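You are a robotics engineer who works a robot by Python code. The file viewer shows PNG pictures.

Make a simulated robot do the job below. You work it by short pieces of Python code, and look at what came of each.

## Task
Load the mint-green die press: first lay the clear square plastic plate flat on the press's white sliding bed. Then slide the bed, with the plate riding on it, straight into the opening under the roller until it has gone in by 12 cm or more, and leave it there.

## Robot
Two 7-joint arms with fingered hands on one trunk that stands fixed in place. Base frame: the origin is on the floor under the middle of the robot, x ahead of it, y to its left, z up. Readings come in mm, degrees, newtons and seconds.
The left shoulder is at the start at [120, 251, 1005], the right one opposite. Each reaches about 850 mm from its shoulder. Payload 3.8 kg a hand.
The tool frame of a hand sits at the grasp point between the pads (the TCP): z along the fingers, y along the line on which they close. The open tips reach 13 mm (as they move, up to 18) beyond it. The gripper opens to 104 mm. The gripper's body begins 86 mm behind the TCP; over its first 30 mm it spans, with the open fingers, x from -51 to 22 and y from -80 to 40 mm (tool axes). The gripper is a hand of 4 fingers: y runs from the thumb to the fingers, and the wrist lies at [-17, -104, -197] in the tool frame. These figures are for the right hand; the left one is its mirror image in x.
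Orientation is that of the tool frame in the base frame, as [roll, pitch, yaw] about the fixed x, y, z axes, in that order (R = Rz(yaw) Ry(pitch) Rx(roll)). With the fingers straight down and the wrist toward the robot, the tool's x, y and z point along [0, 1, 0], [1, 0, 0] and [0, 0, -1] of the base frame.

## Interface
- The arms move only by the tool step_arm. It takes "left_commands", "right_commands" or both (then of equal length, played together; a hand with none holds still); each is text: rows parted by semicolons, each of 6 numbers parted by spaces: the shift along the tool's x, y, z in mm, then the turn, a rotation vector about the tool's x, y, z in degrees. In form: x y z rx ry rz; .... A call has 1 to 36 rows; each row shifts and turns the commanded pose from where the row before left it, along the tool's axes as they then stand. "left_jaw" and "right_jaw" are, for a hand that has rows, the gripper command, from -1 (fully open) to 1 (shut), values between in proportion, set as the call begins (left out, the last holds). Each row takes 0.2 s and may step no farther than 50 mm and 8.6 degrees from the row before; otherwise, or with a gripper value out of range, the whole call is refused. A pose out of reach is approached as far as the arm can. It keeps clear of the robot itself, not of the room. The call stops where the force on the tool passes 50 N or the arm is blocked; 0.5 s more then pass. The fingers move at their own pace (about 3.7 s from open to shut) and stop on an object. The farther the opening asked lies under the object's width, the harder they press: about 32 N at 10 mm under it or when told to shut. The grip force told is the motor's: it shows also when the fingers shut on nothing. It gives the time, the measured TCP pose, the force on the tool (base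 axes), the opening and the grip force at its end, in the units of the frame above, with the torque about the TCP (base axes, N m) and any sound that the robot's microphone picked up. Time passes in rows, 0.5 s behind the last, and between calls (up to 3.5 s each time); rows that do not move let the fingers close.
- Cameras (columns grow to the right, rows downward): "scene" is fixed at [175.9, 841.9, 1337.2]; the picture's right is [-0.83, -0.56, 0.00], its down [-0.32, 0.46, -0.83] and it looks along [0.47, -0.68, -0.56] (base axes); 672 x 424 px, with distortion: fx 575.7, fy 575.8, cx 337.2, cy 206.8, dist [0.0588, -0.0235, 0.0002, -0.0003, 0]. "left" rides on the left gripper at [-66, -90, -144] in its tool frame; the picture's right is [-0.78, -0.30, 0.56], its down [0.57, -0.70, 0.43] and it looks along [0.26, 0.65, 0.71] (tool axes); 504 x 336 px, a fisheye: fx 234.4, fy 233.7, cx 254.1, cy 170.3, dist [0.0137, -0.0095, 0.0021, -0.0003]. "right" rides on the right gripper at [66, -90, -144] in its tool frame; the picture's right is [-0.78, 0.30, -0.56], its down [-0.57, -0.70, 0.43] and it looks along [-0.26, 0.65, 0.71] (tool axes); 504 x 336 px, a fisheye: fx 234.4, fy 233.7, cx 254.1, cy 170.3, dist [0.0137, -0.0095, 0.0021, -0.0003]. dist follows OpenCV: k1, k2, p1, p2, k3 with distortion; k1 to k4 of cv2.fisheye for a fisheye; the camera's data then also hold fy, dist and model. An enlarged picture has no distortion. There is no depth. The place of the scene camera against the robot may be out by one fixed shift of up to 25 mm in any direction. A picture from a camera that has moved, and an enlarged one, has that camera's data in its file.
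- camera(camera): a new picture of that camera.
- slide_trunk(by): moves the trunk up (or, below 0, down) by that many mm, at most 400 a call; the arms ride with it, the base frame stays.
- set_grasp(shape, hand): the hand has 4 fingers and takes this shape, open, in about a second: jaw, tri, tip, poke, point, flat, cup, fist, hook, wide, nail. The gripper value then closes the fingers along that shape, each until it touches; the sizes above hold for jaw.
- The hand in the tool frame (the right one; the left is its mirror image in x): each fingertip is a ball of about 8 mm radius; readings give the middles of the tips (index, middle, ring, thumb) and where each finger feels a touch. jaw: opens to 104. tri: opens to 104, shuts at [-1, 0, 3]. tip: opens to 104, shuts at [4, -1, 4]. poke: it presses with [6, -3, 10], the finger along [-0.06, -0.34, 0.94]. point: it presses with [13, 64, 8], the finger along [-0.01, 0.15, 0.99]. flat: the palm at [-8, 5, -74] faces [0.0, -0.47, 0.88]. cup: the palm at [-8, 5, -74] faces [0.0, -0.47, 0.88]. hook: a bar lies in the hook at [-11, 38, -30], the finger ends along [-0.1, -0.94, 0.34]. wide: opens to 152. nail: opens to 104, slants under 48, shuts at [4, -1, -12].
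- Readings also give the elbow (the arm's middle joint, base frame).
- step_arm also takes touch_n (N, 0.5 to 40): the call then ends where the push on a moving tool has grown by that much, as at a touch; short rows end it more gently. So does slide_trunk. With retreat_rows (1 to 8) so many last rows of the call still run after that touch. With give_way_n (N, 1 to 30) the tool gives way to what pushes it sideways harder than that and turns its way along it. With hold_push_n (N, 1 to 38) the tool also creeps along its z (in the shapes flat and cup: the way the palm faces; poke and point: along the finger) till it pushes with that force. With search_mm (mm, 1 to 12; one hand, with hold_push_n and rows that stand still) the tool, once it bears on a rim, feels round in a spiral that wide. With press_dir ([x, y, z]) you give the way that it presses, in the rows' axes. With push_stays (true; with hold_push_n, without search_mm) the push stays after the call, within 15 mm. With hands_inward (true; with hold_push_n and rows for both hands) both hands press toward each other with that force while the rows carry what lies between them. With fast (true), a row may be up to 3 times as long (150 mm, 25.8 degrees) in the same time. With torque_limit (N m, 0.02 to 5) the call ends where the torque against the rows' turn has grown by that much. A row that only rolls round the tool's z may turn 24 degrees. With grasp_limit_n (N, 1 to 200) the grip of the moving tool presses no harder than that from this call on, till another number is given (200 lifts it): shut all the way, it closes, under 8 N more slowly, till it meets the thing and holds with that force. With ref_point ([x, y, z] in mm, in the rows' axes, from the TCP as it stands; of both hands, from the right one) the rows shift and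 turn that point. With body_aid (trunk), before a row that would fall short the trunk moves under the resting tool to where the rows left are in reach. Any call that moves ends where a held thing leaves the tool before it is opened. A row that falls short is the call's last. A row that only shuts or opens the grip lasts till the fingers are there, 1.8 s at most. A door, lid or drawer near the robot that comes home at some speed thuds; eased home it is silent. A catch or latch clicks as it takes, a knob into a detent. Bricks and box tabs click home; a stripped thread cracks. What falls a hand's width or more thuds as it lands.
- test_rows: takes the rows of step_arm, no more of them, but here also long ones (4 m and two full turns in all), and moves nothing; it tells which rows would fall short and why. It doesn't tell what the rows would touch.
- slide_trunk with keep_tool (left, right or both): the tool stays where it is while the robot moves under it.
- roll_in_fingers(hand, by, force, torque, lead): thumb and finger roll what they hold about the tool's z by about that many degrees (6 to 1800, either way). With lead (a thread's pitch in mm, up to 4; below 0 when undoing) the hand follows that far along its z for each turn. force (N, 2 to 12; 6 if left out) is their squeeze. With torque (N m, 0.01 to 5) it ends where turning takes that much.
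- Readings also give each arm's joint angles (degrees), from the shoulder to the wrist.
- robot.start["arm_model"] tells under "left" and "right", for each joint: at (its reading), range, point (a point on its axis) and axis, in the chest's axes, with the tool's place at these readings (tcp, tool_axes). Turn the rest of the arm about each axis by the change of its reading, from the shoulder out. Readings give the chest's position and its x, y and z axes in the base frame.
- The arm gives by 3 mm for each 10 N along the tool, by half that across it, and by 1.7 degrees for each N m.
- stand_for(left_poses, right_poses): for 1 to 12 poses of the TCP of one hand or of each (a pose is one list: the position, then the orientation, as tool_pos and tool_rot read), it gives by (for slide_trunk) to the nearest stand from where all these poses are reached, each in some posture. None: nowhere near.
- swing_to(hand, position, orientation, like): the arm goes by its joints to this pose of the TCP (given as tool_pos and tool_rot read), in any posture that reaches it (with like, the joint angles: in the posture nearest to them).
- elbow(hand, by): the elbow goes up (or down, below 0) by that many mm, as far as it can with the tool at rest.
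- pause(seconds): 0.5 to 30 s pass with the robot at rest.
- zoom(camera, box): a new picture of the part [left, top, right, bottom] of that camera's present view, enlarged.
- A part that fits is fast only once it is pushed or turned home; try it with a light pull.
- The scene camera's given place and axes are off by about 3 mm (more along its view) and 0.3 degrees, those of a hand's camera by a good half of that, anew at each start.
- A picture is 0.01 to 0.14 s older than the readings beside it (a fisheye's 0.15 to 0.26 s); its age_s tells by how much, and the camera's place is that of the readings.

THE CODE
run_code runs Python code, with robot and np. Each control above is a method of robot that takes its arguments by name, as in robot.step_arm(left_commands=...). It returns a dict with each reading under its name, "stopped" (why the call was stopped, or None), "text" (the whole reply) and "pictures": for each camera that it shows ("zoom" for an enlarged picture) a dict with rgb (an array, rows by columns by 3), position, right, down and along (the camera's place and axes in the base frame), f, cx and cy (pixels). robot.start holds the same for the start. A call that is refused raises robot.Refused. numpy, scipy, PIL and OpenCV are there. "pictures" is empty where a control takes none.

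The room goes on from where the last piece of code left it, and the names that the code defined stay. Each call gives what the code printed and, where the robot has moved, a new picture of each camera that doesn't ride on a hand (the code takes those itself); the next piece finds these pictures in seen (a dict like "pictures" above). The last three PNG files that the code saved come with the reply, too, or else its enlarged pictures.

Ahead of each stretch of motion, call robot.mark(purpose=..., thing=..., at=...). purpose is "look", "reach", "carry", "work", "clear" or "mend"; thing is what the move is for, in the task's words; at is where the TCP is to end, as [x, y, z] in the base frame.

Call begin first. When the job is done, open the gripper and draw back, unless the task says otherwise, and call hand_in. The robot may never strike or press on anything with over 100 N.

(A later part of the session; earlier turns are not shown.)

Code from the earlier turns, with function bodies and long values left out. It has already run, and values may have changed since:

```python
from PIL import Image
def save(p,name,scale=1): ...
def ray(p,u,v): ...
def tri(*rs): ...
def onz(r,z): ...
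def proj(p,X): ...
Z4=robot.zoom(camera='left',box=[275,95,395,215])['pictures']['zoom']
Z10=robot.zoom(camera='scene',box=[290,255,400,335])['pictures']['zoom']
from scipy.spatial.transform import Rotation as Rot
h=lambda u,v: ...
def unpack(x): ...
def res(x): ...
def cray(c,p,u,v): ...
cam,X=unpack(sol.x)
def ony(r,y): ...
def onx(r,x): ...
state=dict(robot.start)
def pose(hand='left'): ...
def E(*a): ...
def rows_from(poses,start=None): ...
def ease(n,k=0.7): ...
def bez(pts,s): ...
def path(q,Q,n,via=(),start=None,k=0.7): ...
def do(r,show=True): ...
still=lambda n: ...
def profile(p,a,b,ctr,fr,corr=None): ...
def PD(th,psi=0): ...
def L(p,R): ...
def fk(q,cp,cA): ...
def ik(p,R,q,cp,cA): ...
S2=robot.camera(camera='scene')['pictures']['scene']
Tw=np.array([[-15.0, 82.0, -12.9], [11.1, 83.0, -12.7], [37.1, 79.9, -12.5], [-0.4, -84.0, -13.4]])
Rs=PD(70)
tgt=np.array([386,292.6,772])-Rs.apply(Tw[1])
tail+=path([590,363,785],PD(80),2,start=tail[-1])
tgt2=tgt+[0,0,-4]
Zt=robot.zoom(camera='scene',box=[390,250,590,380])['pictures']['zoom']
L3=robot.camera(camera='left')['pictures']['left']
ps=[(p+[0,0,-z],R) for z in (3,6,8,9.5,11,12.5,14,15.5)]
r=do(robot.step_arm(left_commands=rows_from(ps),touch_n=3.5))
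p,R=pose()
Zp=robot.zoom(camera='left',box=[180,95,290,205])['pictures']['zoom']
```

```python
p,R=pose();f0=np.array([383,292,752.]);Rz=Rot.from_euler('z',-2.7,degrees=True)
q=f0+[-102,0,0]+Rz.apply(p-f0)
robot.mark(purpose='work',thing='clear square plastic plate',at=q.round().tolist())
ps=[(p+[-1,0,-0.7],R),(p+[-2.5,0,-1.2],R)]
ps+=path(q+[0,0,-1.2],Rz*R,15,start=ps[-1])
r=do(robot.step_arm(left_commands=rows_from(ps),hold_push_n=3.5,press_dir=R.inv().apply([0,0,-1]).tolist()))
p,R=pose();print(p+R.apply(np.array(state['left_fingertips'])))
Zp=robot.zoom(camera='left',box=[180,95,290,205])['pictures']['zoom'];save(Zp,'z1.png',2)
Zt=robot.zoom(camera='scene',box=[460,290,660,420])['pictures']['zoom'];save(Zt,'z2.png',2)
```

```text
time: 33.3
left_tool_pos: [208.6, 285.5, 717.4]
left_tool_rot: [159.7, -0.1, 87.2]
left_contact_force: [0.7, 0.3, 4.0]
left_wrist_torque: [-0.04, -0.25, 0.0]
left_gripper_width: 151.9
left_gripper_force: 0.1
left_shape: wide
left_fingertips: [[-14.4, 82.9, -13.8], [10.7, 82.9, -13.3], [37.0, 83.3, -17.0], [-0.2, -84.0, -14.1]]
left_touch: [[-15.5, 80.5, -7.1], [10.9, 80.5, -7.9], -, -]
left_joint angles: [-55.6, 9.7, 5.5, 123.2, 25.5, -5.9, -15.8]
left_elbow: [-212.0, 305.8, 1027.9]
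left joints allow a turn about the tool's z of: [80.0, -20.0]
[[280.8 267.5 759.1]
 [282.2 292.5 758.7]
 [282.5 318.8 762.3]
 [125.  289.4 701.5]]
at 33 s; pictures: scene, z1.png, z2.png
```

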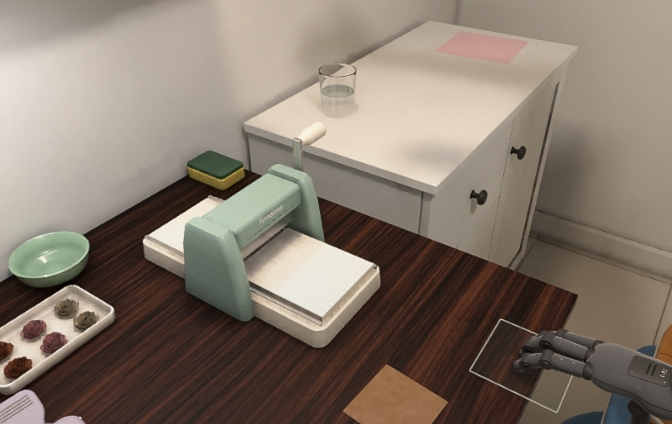

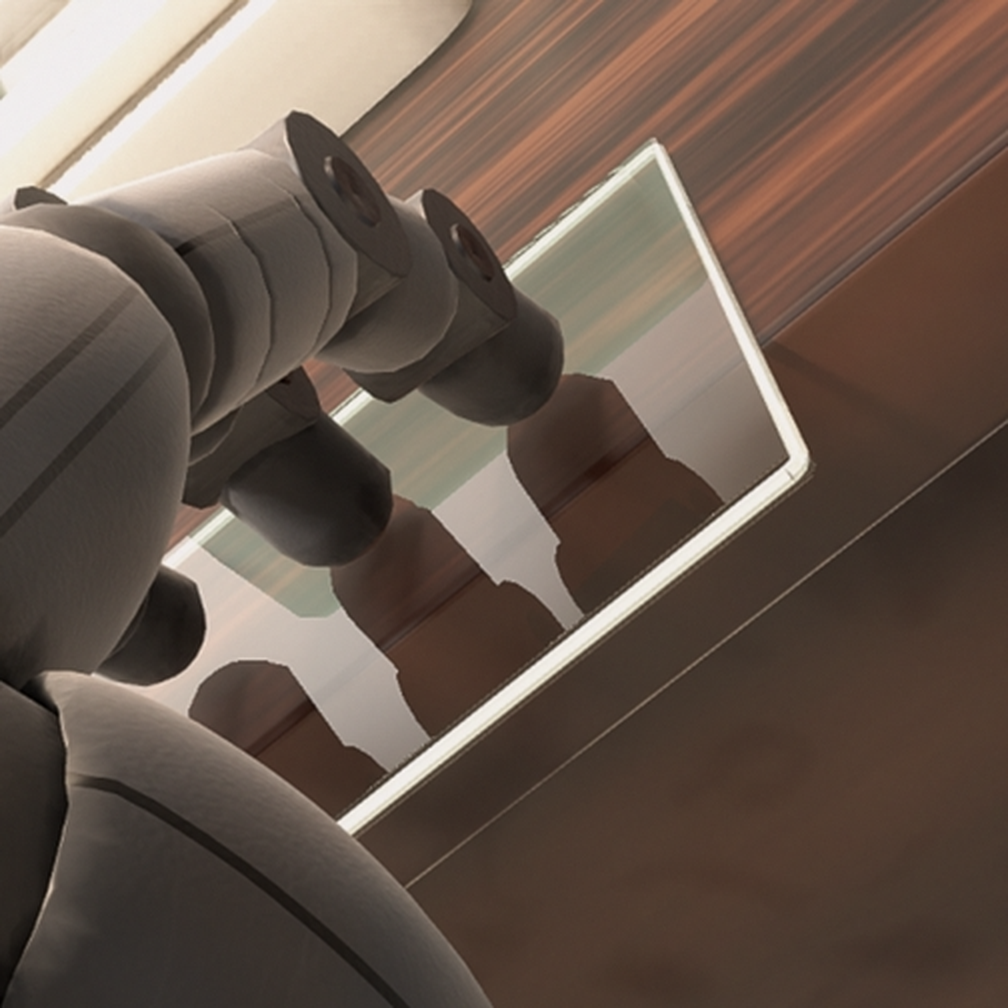

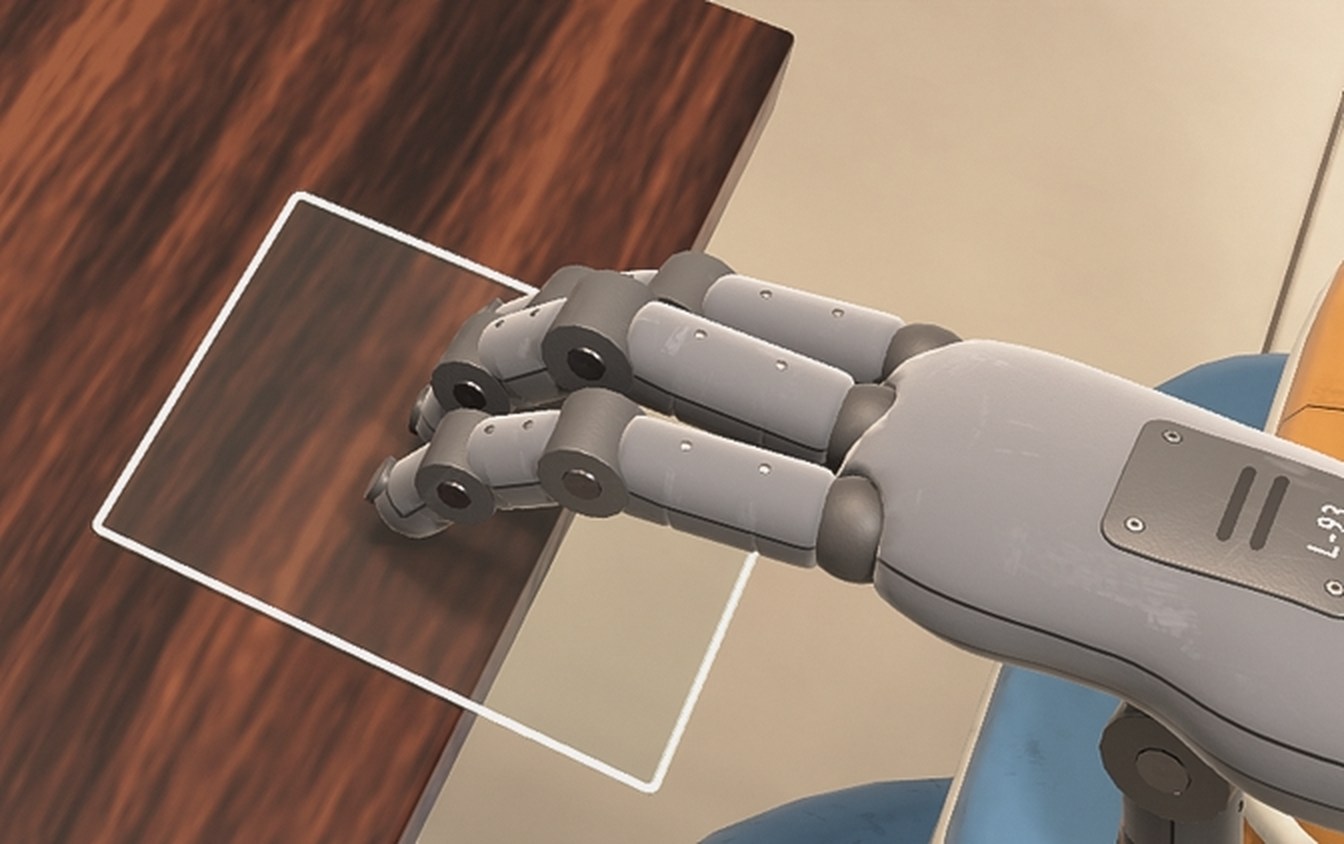

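```python
C3=np.array([onz(cray('s',Zt,*h(*uv)),752.3) for uv in ((298,190),(92,527),(654,795))]);print(C3)
print('edge',onz(cray('s',Zt,*h(470,700)),751),'hand cam',onz(ray(Zp,*h(812,466)),751.5))
pc=(C3[0]+C3[2])/2;print(pc)
p,R=pose()
q=np.array([pc[0]-54+13,pc[1]-1,752.]);Q=PD(8)
assert 236<q[0]<243
robot.mark(purpose='reach',thing='clear square plastic plate',at=q.round().tolist())
ps=path(q,Q,18,via=[p+[0,0,45],q+[-12,0,4]],k=0.5)
print(robot.test_rows(left_commands=rows_from(ps))['text'])
r=do(robot.step_arm(left_commands=rows_from(ps[:3])),False)
r=do(robot.step_arm(left_commands=rows_from(ps[3:]),left_jaw=0.55))
p,R=pose();print(p+R.apply(np.array(state['left_fingertips'])))
Zp=robot.zoom(camera='left',box=[170,110,340,280])['pictures']['zoom'];save(Zp,'z1.png',2)
Zt=robot.zoom(camera='scene',box=[460,290,660,420])['pictures']['zoom'];save(Zt,'z2.png',2)
```

```text
[[336.2 242.6 752.3]
 [335.7 352.1 752.3]
 [226.4 351.8 752.3]]
edge [261.2 349.2 751. ] hand cam [225.9 245.4 751.5]
[281.3 297.2 752.3]
every row is in reach
left fingertips at the last pose, as now bent (base frame): [[238.0, 281.0, 834.0], [238.0, 307.0, 834.0], [235.0, 333.0, 834.0], [213.0, 295.0, 669.0]]
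time: 38.5
left_tool_pos: [238.8, 294.7, 750.4]
left_tool_rot: [98.3, 0.2, 89.9]
left_contact_force: [0.4, 0.3, 0.4]
left_wrist_torque: [0.0, -0.03, -0.02]
left_gripper_width: 35.2
left_gripper_force: 0.1
left_shape: wide
left_fingertips: [[-8.1, 25.1, 3.9], [11.4, 25.1, 4.2], [32.1, 25.1, 0.0], [0.2, -26.0, 2.6]]
left_joint angles: [-32.2, 13.1, -7.8, 72.3, 15.2, 85.0, -3.1]
left_elbow: [-114.2, 320.2, 940.5]
left joints allow a turn about the tool's z of: [340.0, -330.0]
[[246.3 286.7 774.7]
 [246.6 306.2 774.6]
 [242.5 326.9 775.1]
 [237.6 294.8 724.3]]
at 38 s; pictures: scene, z1.png, z2.png
```

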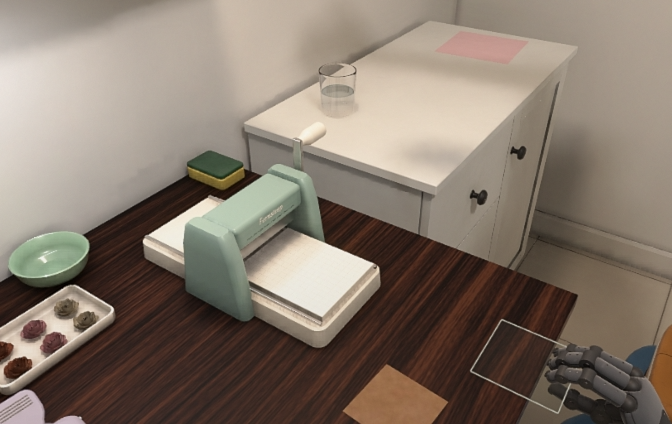

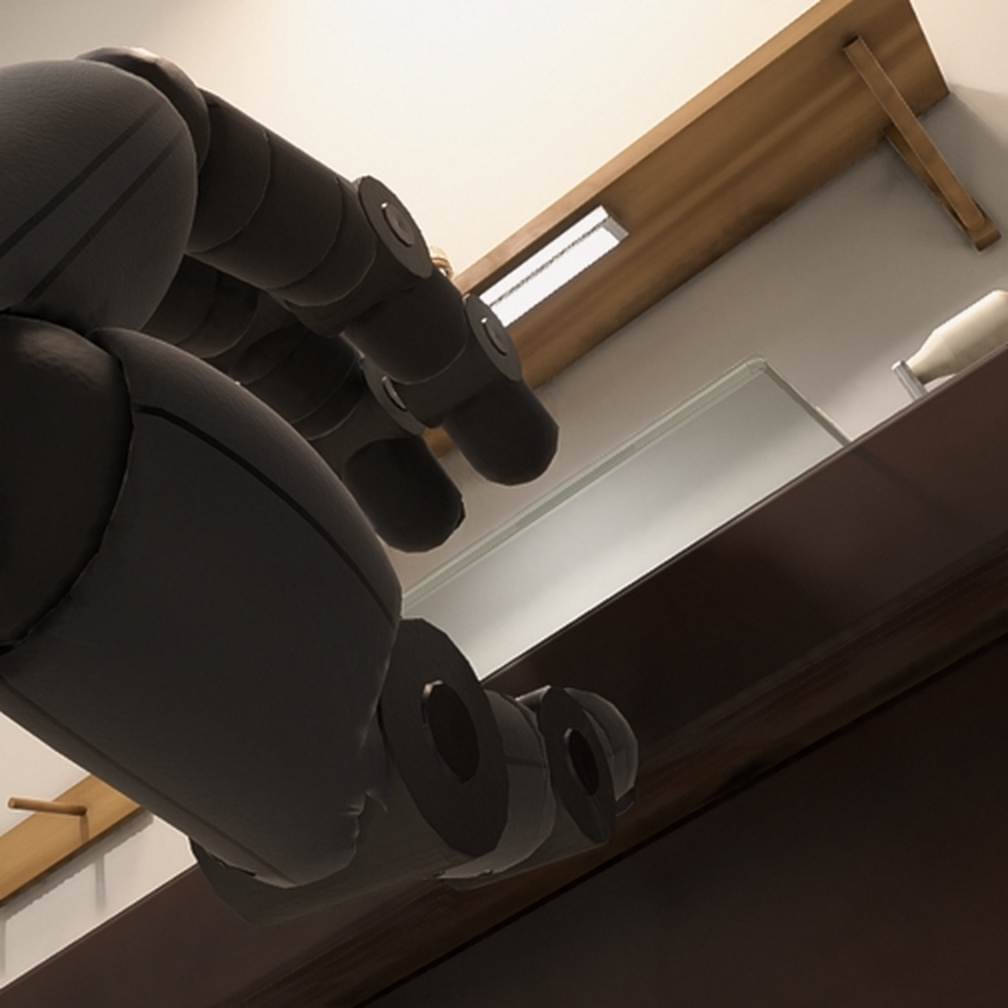

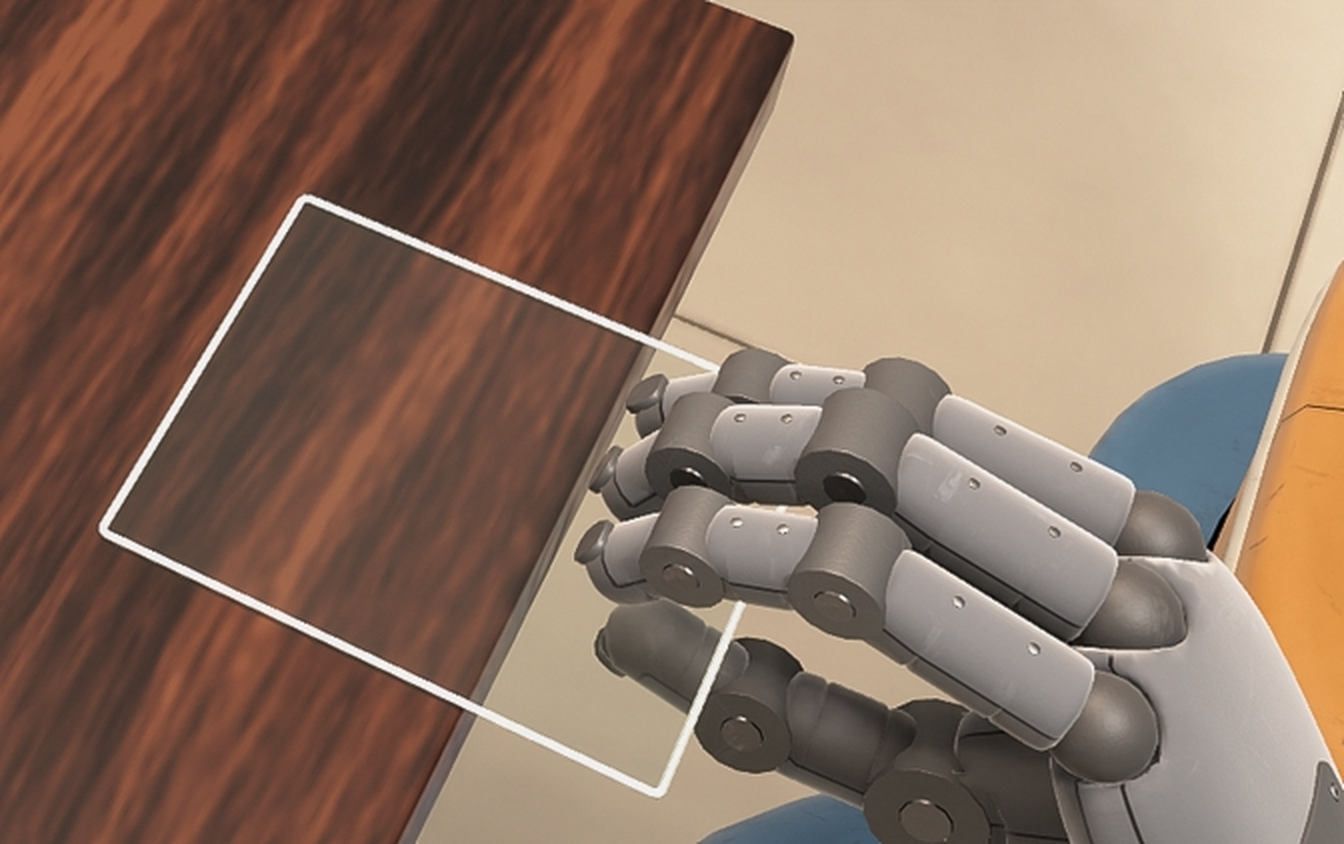

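```python
p,R=pose()
robot.mark(purpose='reach',thing='clear square plastic plate',at=(p+[0.5,0,2.5]).round().tolist())
ps=[(p+[0.5,0,2.5],R)]*9
r=do(robot.step_arm(left_commands=rows_from(ps),left_jaw=1,grasp_limit_n=12))
p,R=pose();print(p+R.apply(np.array(state['left_fingertips'])))
Zp=robot.zoom(camera='left',box=[170,110,340,280])['pictures']['zoom'];save(Zp,'z1.png',2)
Zt=robot.zoom(camera='scene',box=[460,290,660,420])['pictures']['zoom'];save(Zt,'z2.png',2)
```

```text
time: 40.8
left_tool_pos: [238.8, 293.2, 754.1]
left_tool_rot: [98.2, 0.0, 90.0]
left_contact_force: [0.3, -0.6, 1.2]
left_mean force: [0.12, -0.06, 0.61]
left_wrist_torque: [0.12, -0.07, -0.04]
left_gripper_width: 0.0
left_gripper_force: 12.3
left_shape: wide
left_fingertips: [[-6.9, 4.9, 4.1], [11.1, 4.7, 3.8], [30.3, 4.5, -0.1], [0.5, -10.3, 3.5]]
left_touch: [[-6.4, -0.8, 4.2], [11.1, -0.6, 5.0], [30.1, -0.4, 0.8], [-0.7, -3.6, 2.5]]
left_joint angles: [-32.7, 13.3, -7.7, 73.3, 15.2, 84.5, -3.4]
left_elbow: [-115.6, 321.4, 940.3]
left joints allow a turn about the tool's z of: [340.0, -330.0]
[[243.6 286.3 758.4]
 [243.2 304.3 758.2]
 [239.3 323.5 758.6]
 [240.8 293.7 743.4]]
at 41 s; pictures: scene, z1.png, z2.png
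```

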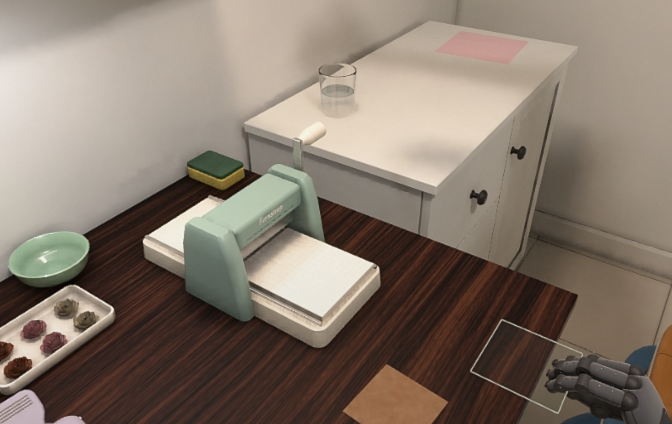

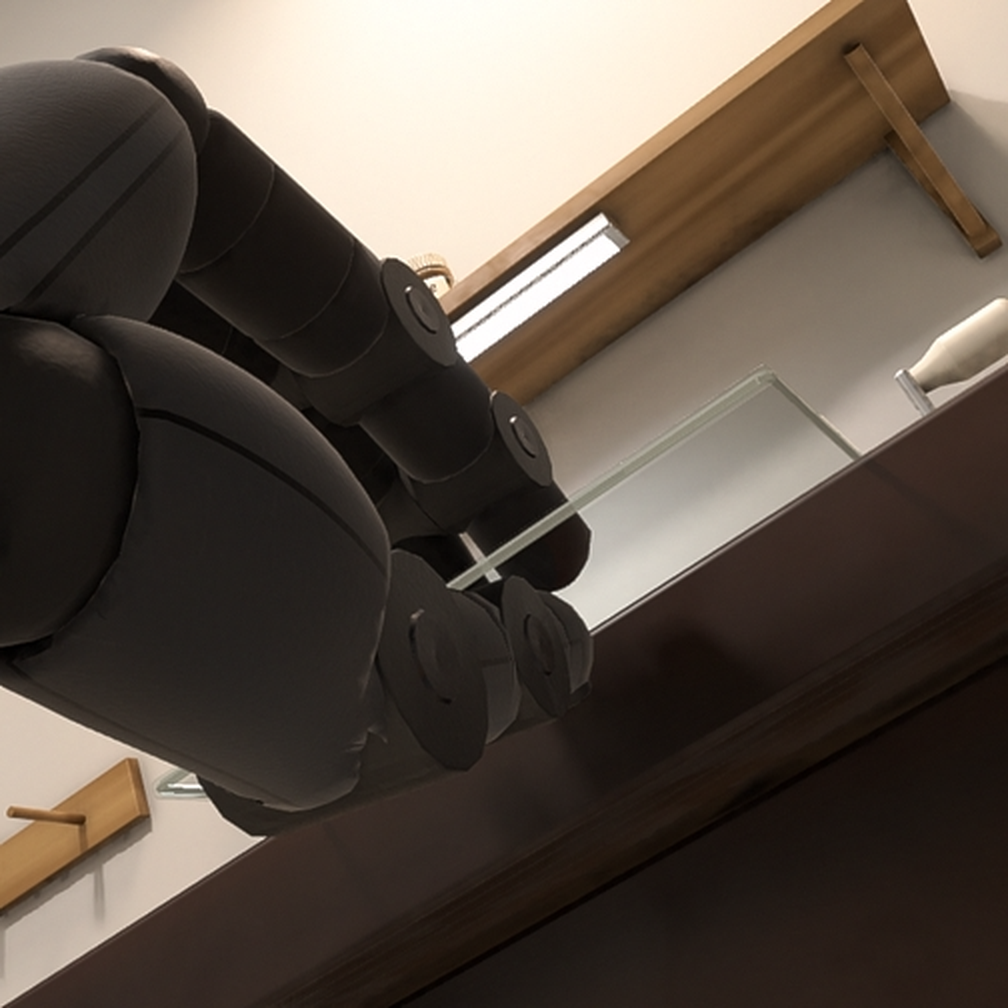

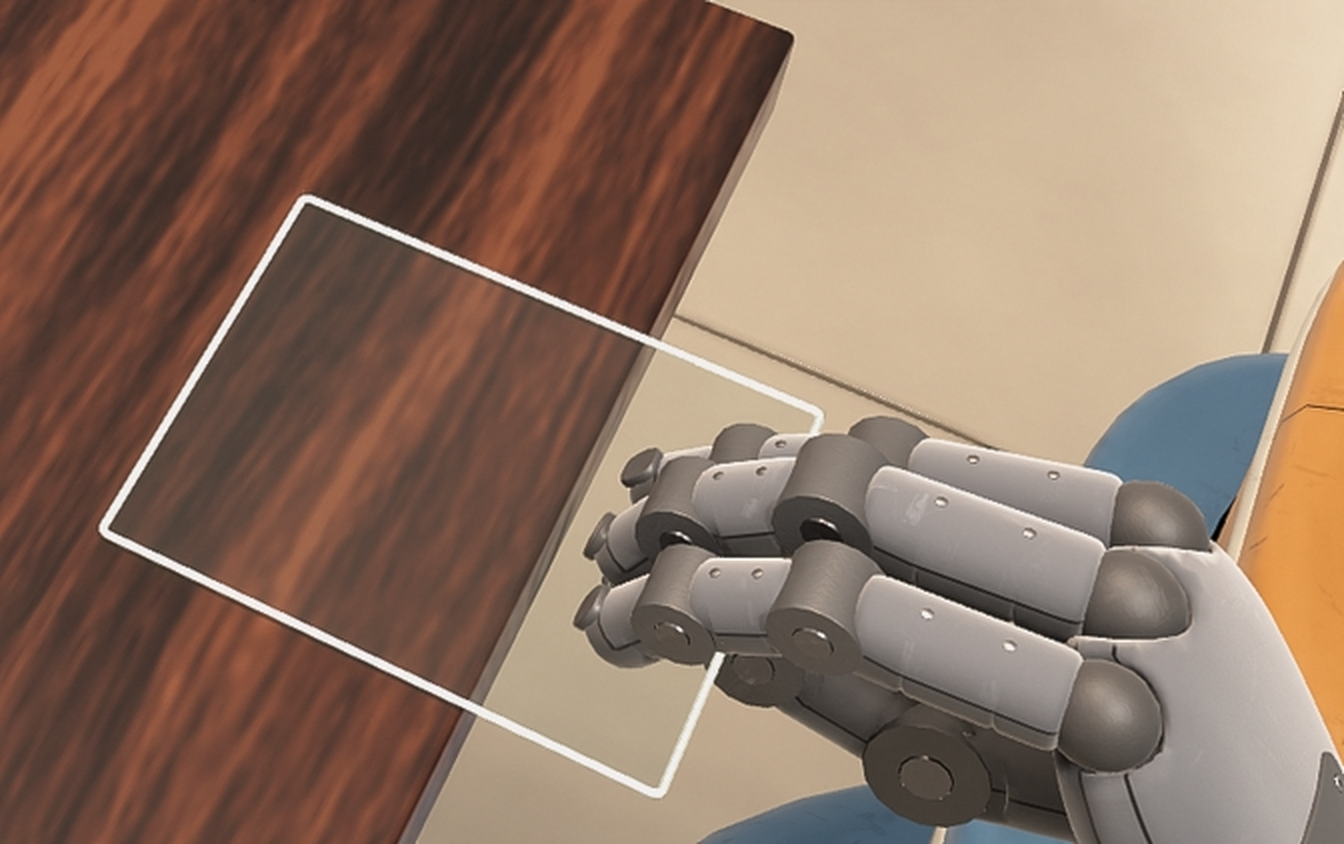

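```python
p,R=pose()
q=p+[8,4,55]
robot.mark(purpose='carry',thing='clear square plastic plate',at=q.round().tolist())
r=do(robot.step_arm(left_commands=rows_from(path(q,PD(10),7,via=[p+[0,0,28]]))))
p,R=pose();print(p+R.apply(np.array(state['left_fingertips'])))
Zp=robot.zoom(camera='left',box=[170,110,370,310])['pictures']['zoom'];save(Zp,'z1.png',2)
Zt=robot.zoom(camera='scene',box=[460,280,660,410])['pictures']['zoom'];save(Zt,'z2.png',2)
```

```text
time: 42.5
left_tool_pos: [246.8, 299.2, 809.2]
left_tool_rot: [99.8, 0.4, 90.0]
left_contact_force: [-0.3, -0.4, -0.3]
left_wrist_torque: [0.0, 0.03, -0.02]
left_gripper_width: 0.0
left_gripper_force: 12.0
left_shape: wide
left_fingertips: [[-7.5, 6.0, 4.4], [11.2, 4.5, 3.8], [30.2, 3.2, -0.2], [-0.2, -8.6, 3.2]]
left_touch: [[-7.7, 0.6, 3.1], [9.5, -1.8, 3.2], [28.5, -3.2, -1.0], [-0.2, -2.8, 2.6]]
left_joint angles: [-41.5, 15.6, -5.0, 92.0, 17.2, 73.1, -5.3]
left_elbow: [-152.9, 335.3, 974.5]
left joints allow a turn about the tool's z of: [290.0, -320.0]
[[252.2 291.7 814.4]
 [251.3 310.4 812.9]
 [247.1 329.4 812.2]
 [248.5 298.9 800.2]]
at 43 s; pictures: scene, z1.png, z2.png
```

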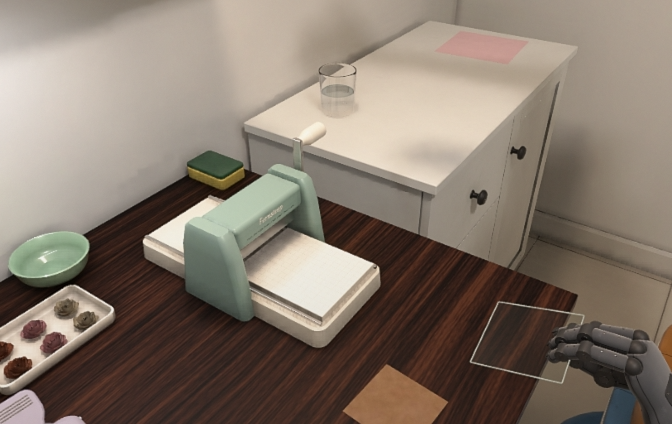

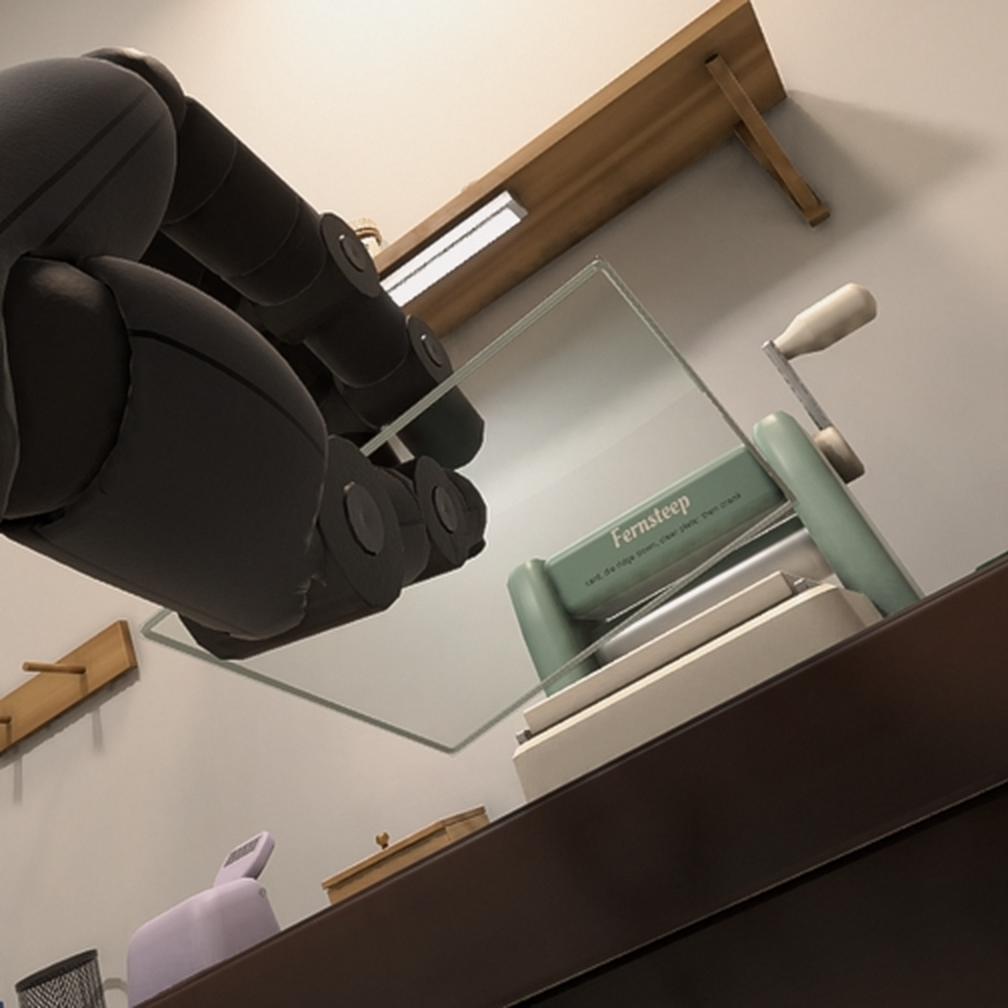

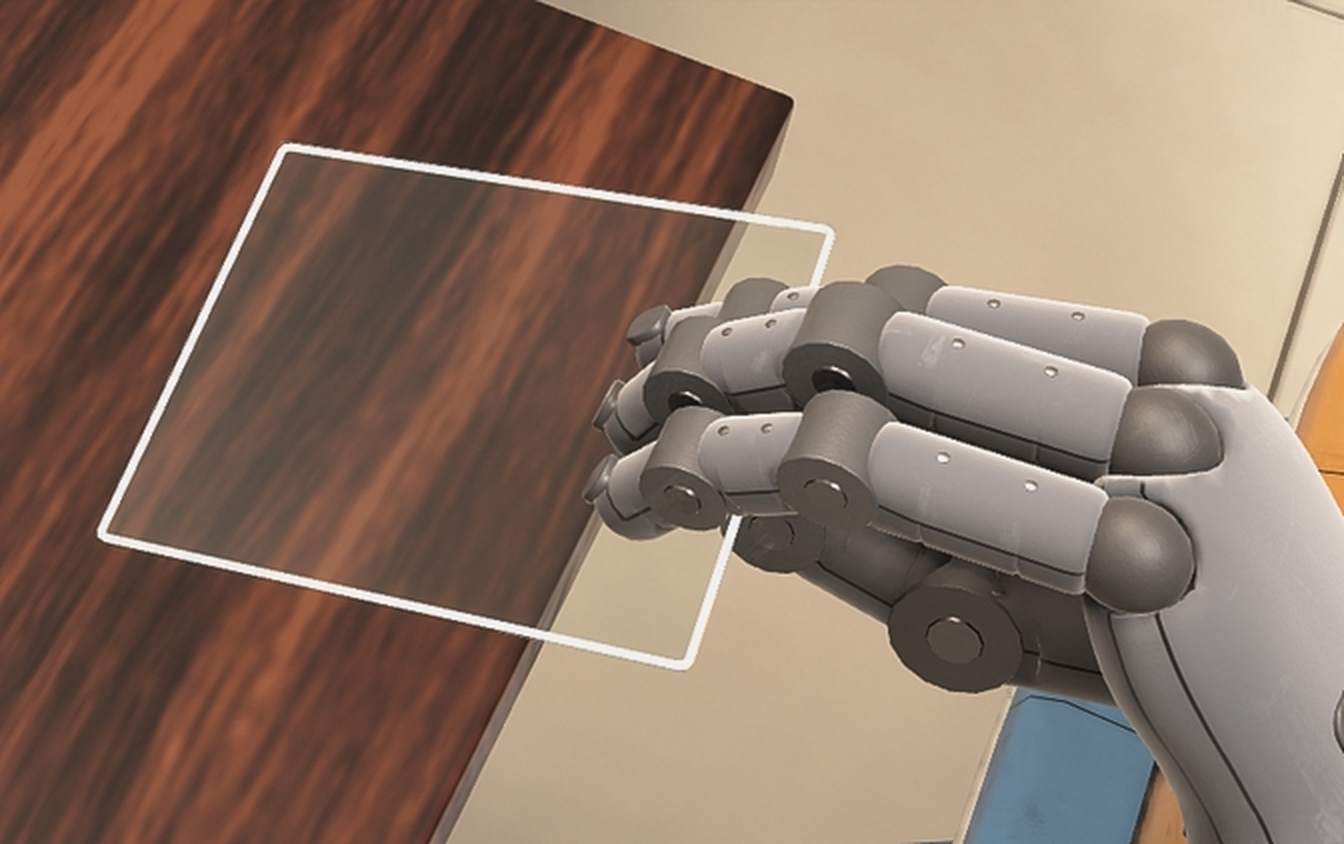

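```python
sc=[(283,142),(836,228),(690,672),(96,539)];lc=[(797,505),(597,256),(140,631),(453,755)]
PW=[]
for a,b in zip(sc,lc):
    x,e=tri(cray('s',Zt,*h(*a)),ray(Zp,*h(*b)));print(x,e);PW.append(x)
PW=np.array(PW);print(np.linalg.norm(PW-np.roll(PW,1,0),axis=1))
SQ=np.array([[54.3,-54.3,0],[-54.3,-54.3,0],[-54.3,54.3,0],[54.3,54.3,0]])
Rpl,_=Rot.align_vectors(PW-PW.mean(0),SQ);print(Rpl.as_euler('xyz',degrees=True),PW.mean(0))
p,R=pose();Rrel=R.inv()*Rpl;crel=R.inv().apply(PW.mean(0)-p);print(crel,R.inv().apply(PW-p))
# wrist size from an earlier picture (wrist ball at about (316,397,957))
w=np.array([299.3,293,762.3])+E(179.3,-3.2,-.2).apply([17,-104,-197]);print(w,proj(S2,w-cam['s'][0]),((w-S2['position']-cam['s'][0])@S2['along'])/575)
Image.fromarray(S2['rgb'][220:420,440:672]).resize((928,800),Image.LANCZOS).save('z1.png')
```

```text
[342.1 251.8 788.1] [0.9, 0.9]
[237.4 248.9 820.2] [0.1, 0.1]
[230.  356.4 806.2] [0.1, 0.1]
[334.6 359.7 774.9] [0.3, 0.3]
[109.  109.6 108.7 109.3]
[-7.5 16.9  1.7] [286.  304.2 797.3]
[ 5.1 -5.  40.7] [[-47.3  -4.9  97.6]
 [-50.4   8.9 -11.1]
 [ 57.3  -5.4 -16.1]
 [ 60.7 -18.5  92.3]]
[305.7 399.4 958.7] [[501.5 277.4]] 0.9935069254165669
at 43 s; pictures: z1.png
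```

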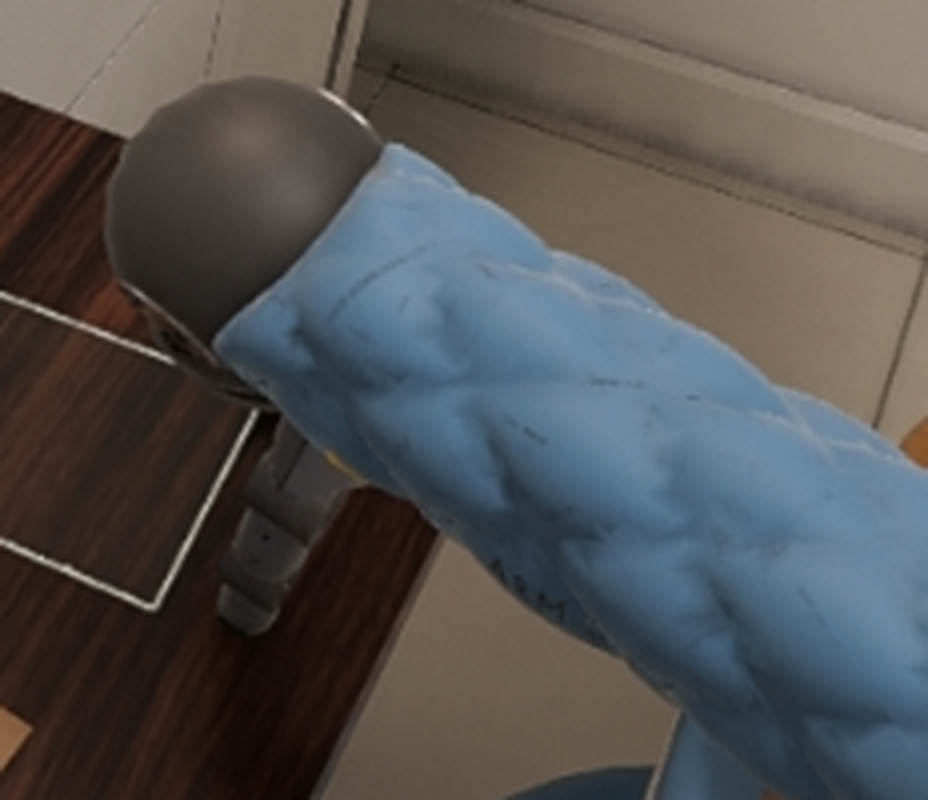

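```python
Rq=Rot.from_euler('z',-1.5,degrees=True)*PD(30)*E(0,0,5)
q=np.array([520,346.5,868.])
def plate(p,R): return p+R.apply(crel)+(R*Rrel).apply(SQ)
print(plate(q,Rq))
p,R=pose()
ps=path(q,Rq,16,via=[p+[40,8,65],q+[-90,-5,25]])
for a,b in ps[::2]: print(a,plate(a,b)[3],a+b.apply([17,-104,-197]),a+b.apply([-66,-90,-144]))
print(robot.test_rows(left_commands=rows_from(ps+[([502,346,797],Rq)]))['text'])
robot.mark(purpose='carry',thing='clear square plastic plate',at=[502,346,797])
r=do(robot.step_arm(left_commands=rows_from(ps)))
p,R=pose();print(plate(p,R))
Zp=robot.zoom(camera='left',box=[170,110,370,310])['pictures']['zoom'];save(Zp,'z1.png',2)
Zt=robot.zoom(camera='scene',box=[230,195,450,345])['pictures']['zoom'];save(Zt,'z2.png',2)
print(proj(Zp,plate(p,R))*2)
```

```text
[[598.4 298.  811.8]
 [511.5 295.8 877. ]
 [507.8 404.3 875.6]
 [594.7 406.5 810.5]]
[250.2 299.9 814.3] [337.5 360.1 779.2] [ 37.8 316.9 747.2] [ 92.3 233.8 751.9]
[265.5 303.2 830.7] [352.  363.3 793.3] [ 51.1 321.9 770.9] [105.3 238.5 773. ]
[295.2 309.6 850.1] [380.2 369.5 809.4] [ 78.3 330.7 800.8] [131.9 246.9 799.2]
[339.  318.8 866.5] [422.2 378.6 822. ] [119.9 342.5 829.8] [172.5 258.3 824. ]
[391.3 329.1 876.3] [472.3 388.8 827.8] [170.7 355.3 852.9] [222.  270.7 842.7]
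[443.  337.8 878.5] [521.7 397.6 826.5] [221.7 366.4 868. ] [271.5 281.5 853.7]
[485.3 343.5 875.1] [562.  403.4 820.2] [264.  373.8 875.5] [312.4 288.8 857.8]
[512.7 346.  869.9] [587.8 406.  813. ] [291.7 377.5 877.8] [339.  292.4 857.8]
every row is in reach
left fingertips at the last pose, as now bent (base frame): [[508.0, 338.0, 799.0], [509.0, 356.0, 799.0], [506.0, 376.0, 802.0], [500.0, 347.0, 788.0]]
time: 46.7
left_tool_pos: [521.2, 346.0, 867.3]
left_tool_rot: [120.1, -4.6, 86.0]
left_contact_force: [-0.8, 0.5, 1.2]
left_wrist_torque: [0.0, 0.03, -0.01]
left_gripper_width: 0.0
left_gripper_force: 12.0
left_shape: wide
left_fingertips: [[-7.1, 5.8, 3.0], [11.2, 4.5, 3.8], [30.2, 3.2, -0.2], [-1.4, -9.1, 2.3]]
left_touch: [[-8.0, 1.4, 3.8], [9.7, -1.0, 3.0], [29.5, -4.1, -1.7], [-0.2, -2.8, 3.2]]
left_joint angles: [-10.8, 25.6, 0.7, 103.5, 28.3, 10.2, -8.2]
left_elbow: [2.3, 388.5, 922.2]
left joints allow a turn about the tool's z of: [260.0, -30.0]
[[599.6 297.7 810.9]
 [512.7 295.2 876. ]
 [509.  403.7 875.2]
 [595.9 406.3 810.1]]
[[789.8 502. ]
 [590.4 261.3]
 [135.7 632.8]
 [448.7 755.1]]
at 47 s; pictures: scene, z1.png, z2.png
```

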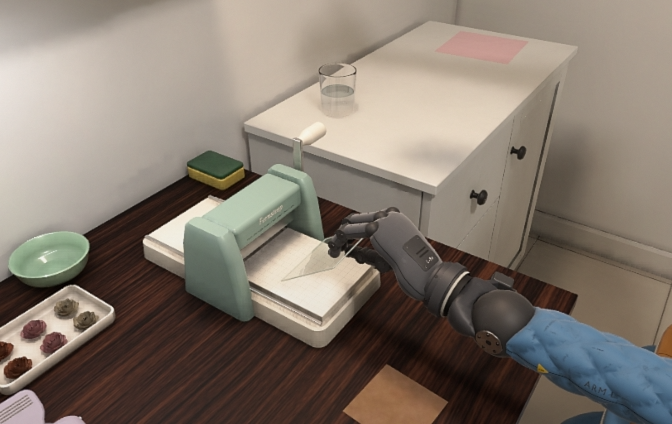

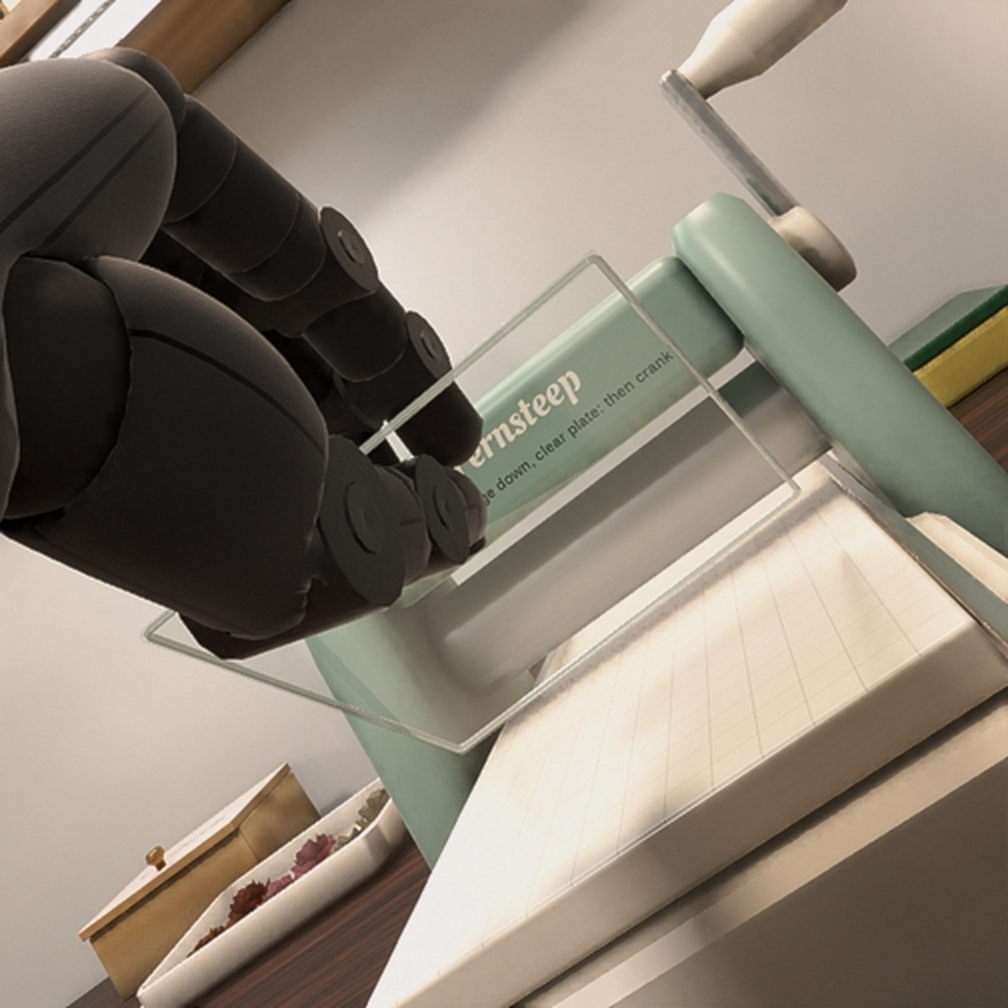

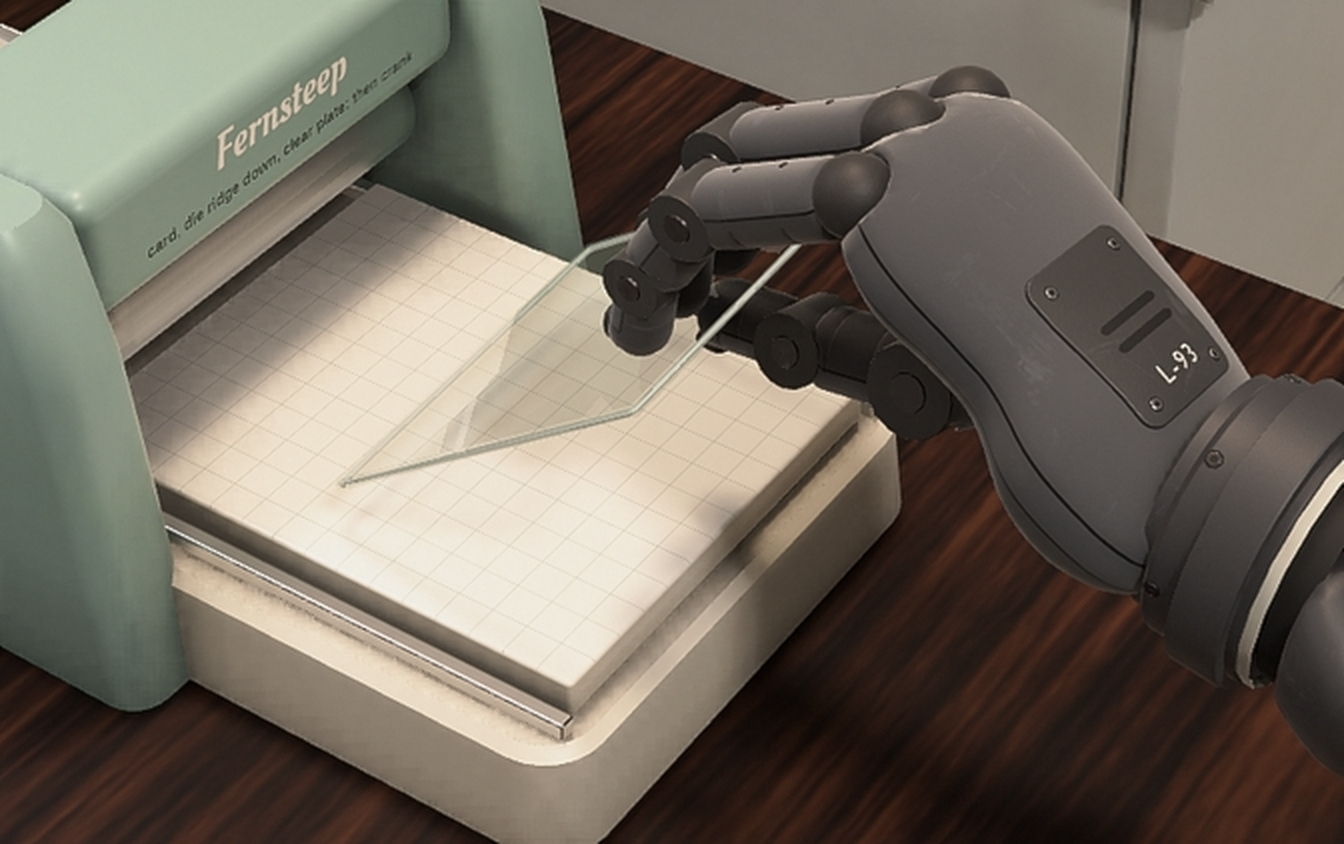

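```python
print('base rear face',onz(cray('l',Z4,*h(600,783)),750.5),onz(cray('s',Z10,*h(800,600)),750.5))
p,R=pose()
ps=[(np.array([521,345,862.]),R),(np.array([520,344.5,853.]),R)]
a0=np.arctan2(853-797,597-520);rad=np.hypot(853-797,597-520)
for s in ease(9,0.3):
    a=a0*(1-s)+np.radians(2.5)*s
    ps.append((np.array([597-rad*np.cos(a),344.5,797+rad*np.sin(a)]),R))
print(ps[-1][0])
r=do(robot.step_arm(left_commands=rows_from(ps),grasp_limit_n=6,touch_n=5))
p,R=pose();print(p+R.apply(np.array(state['left_fingertips'])))
Zp=robot.zoom(camera='left',box=[170,110,370,310])['pictures']['zoom'];save(Zp,'z1.png',2)
Zt=robot.zoom(camera='scene',box=[230,205,450,355])['pictures']['zoom'];save(Zt,'z2.png',2)
```

```text
base rear face [508.6 353.9 750.5] [509.4 343.  750.5]
[501.9 344.5 801.2]
time: 50.0
left_tool_pos: [500.4, 344.5, 801.9]
left_tool_rot: [119.5, -4.8, 86.0]
left_contact_force: [-1.0, -0.8, 3.1]
left_wrist_torque: [0.07, -0.28, 0.03]
left_gripper_width: 0.0
left_gripper_force: 6.0
left_shape: wide
left_fingertips: [[-6.9, 5.7, 3.5], [11.3, 5.8, 3.9], [29.8, 2.4, 0.6], [-0.5, -13.1, 2.3]]
left_touch: [[-7.3, 0.9, 6.2], [7.3, 3.3, 11.8], [29.3, -4.4, 4.6], [0.3, -11.5, -12.0]]
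left_joint angles: [-11.2, 25.9, -4.7, 92.0, 26.0, 23.9, -6.5]
left_elbow: [-1.4, 390.4, 921.4]
left joints allow a turn about the tool's z of: [110.0, -40.0]
[[505.7 337.  804.5]
 [507.4 355.  806. ]
 [504.2 373.9 806.2]
 [496.  345.4 789.4]]
at 50 s; pictures: scene, z1.png, z2.png
```

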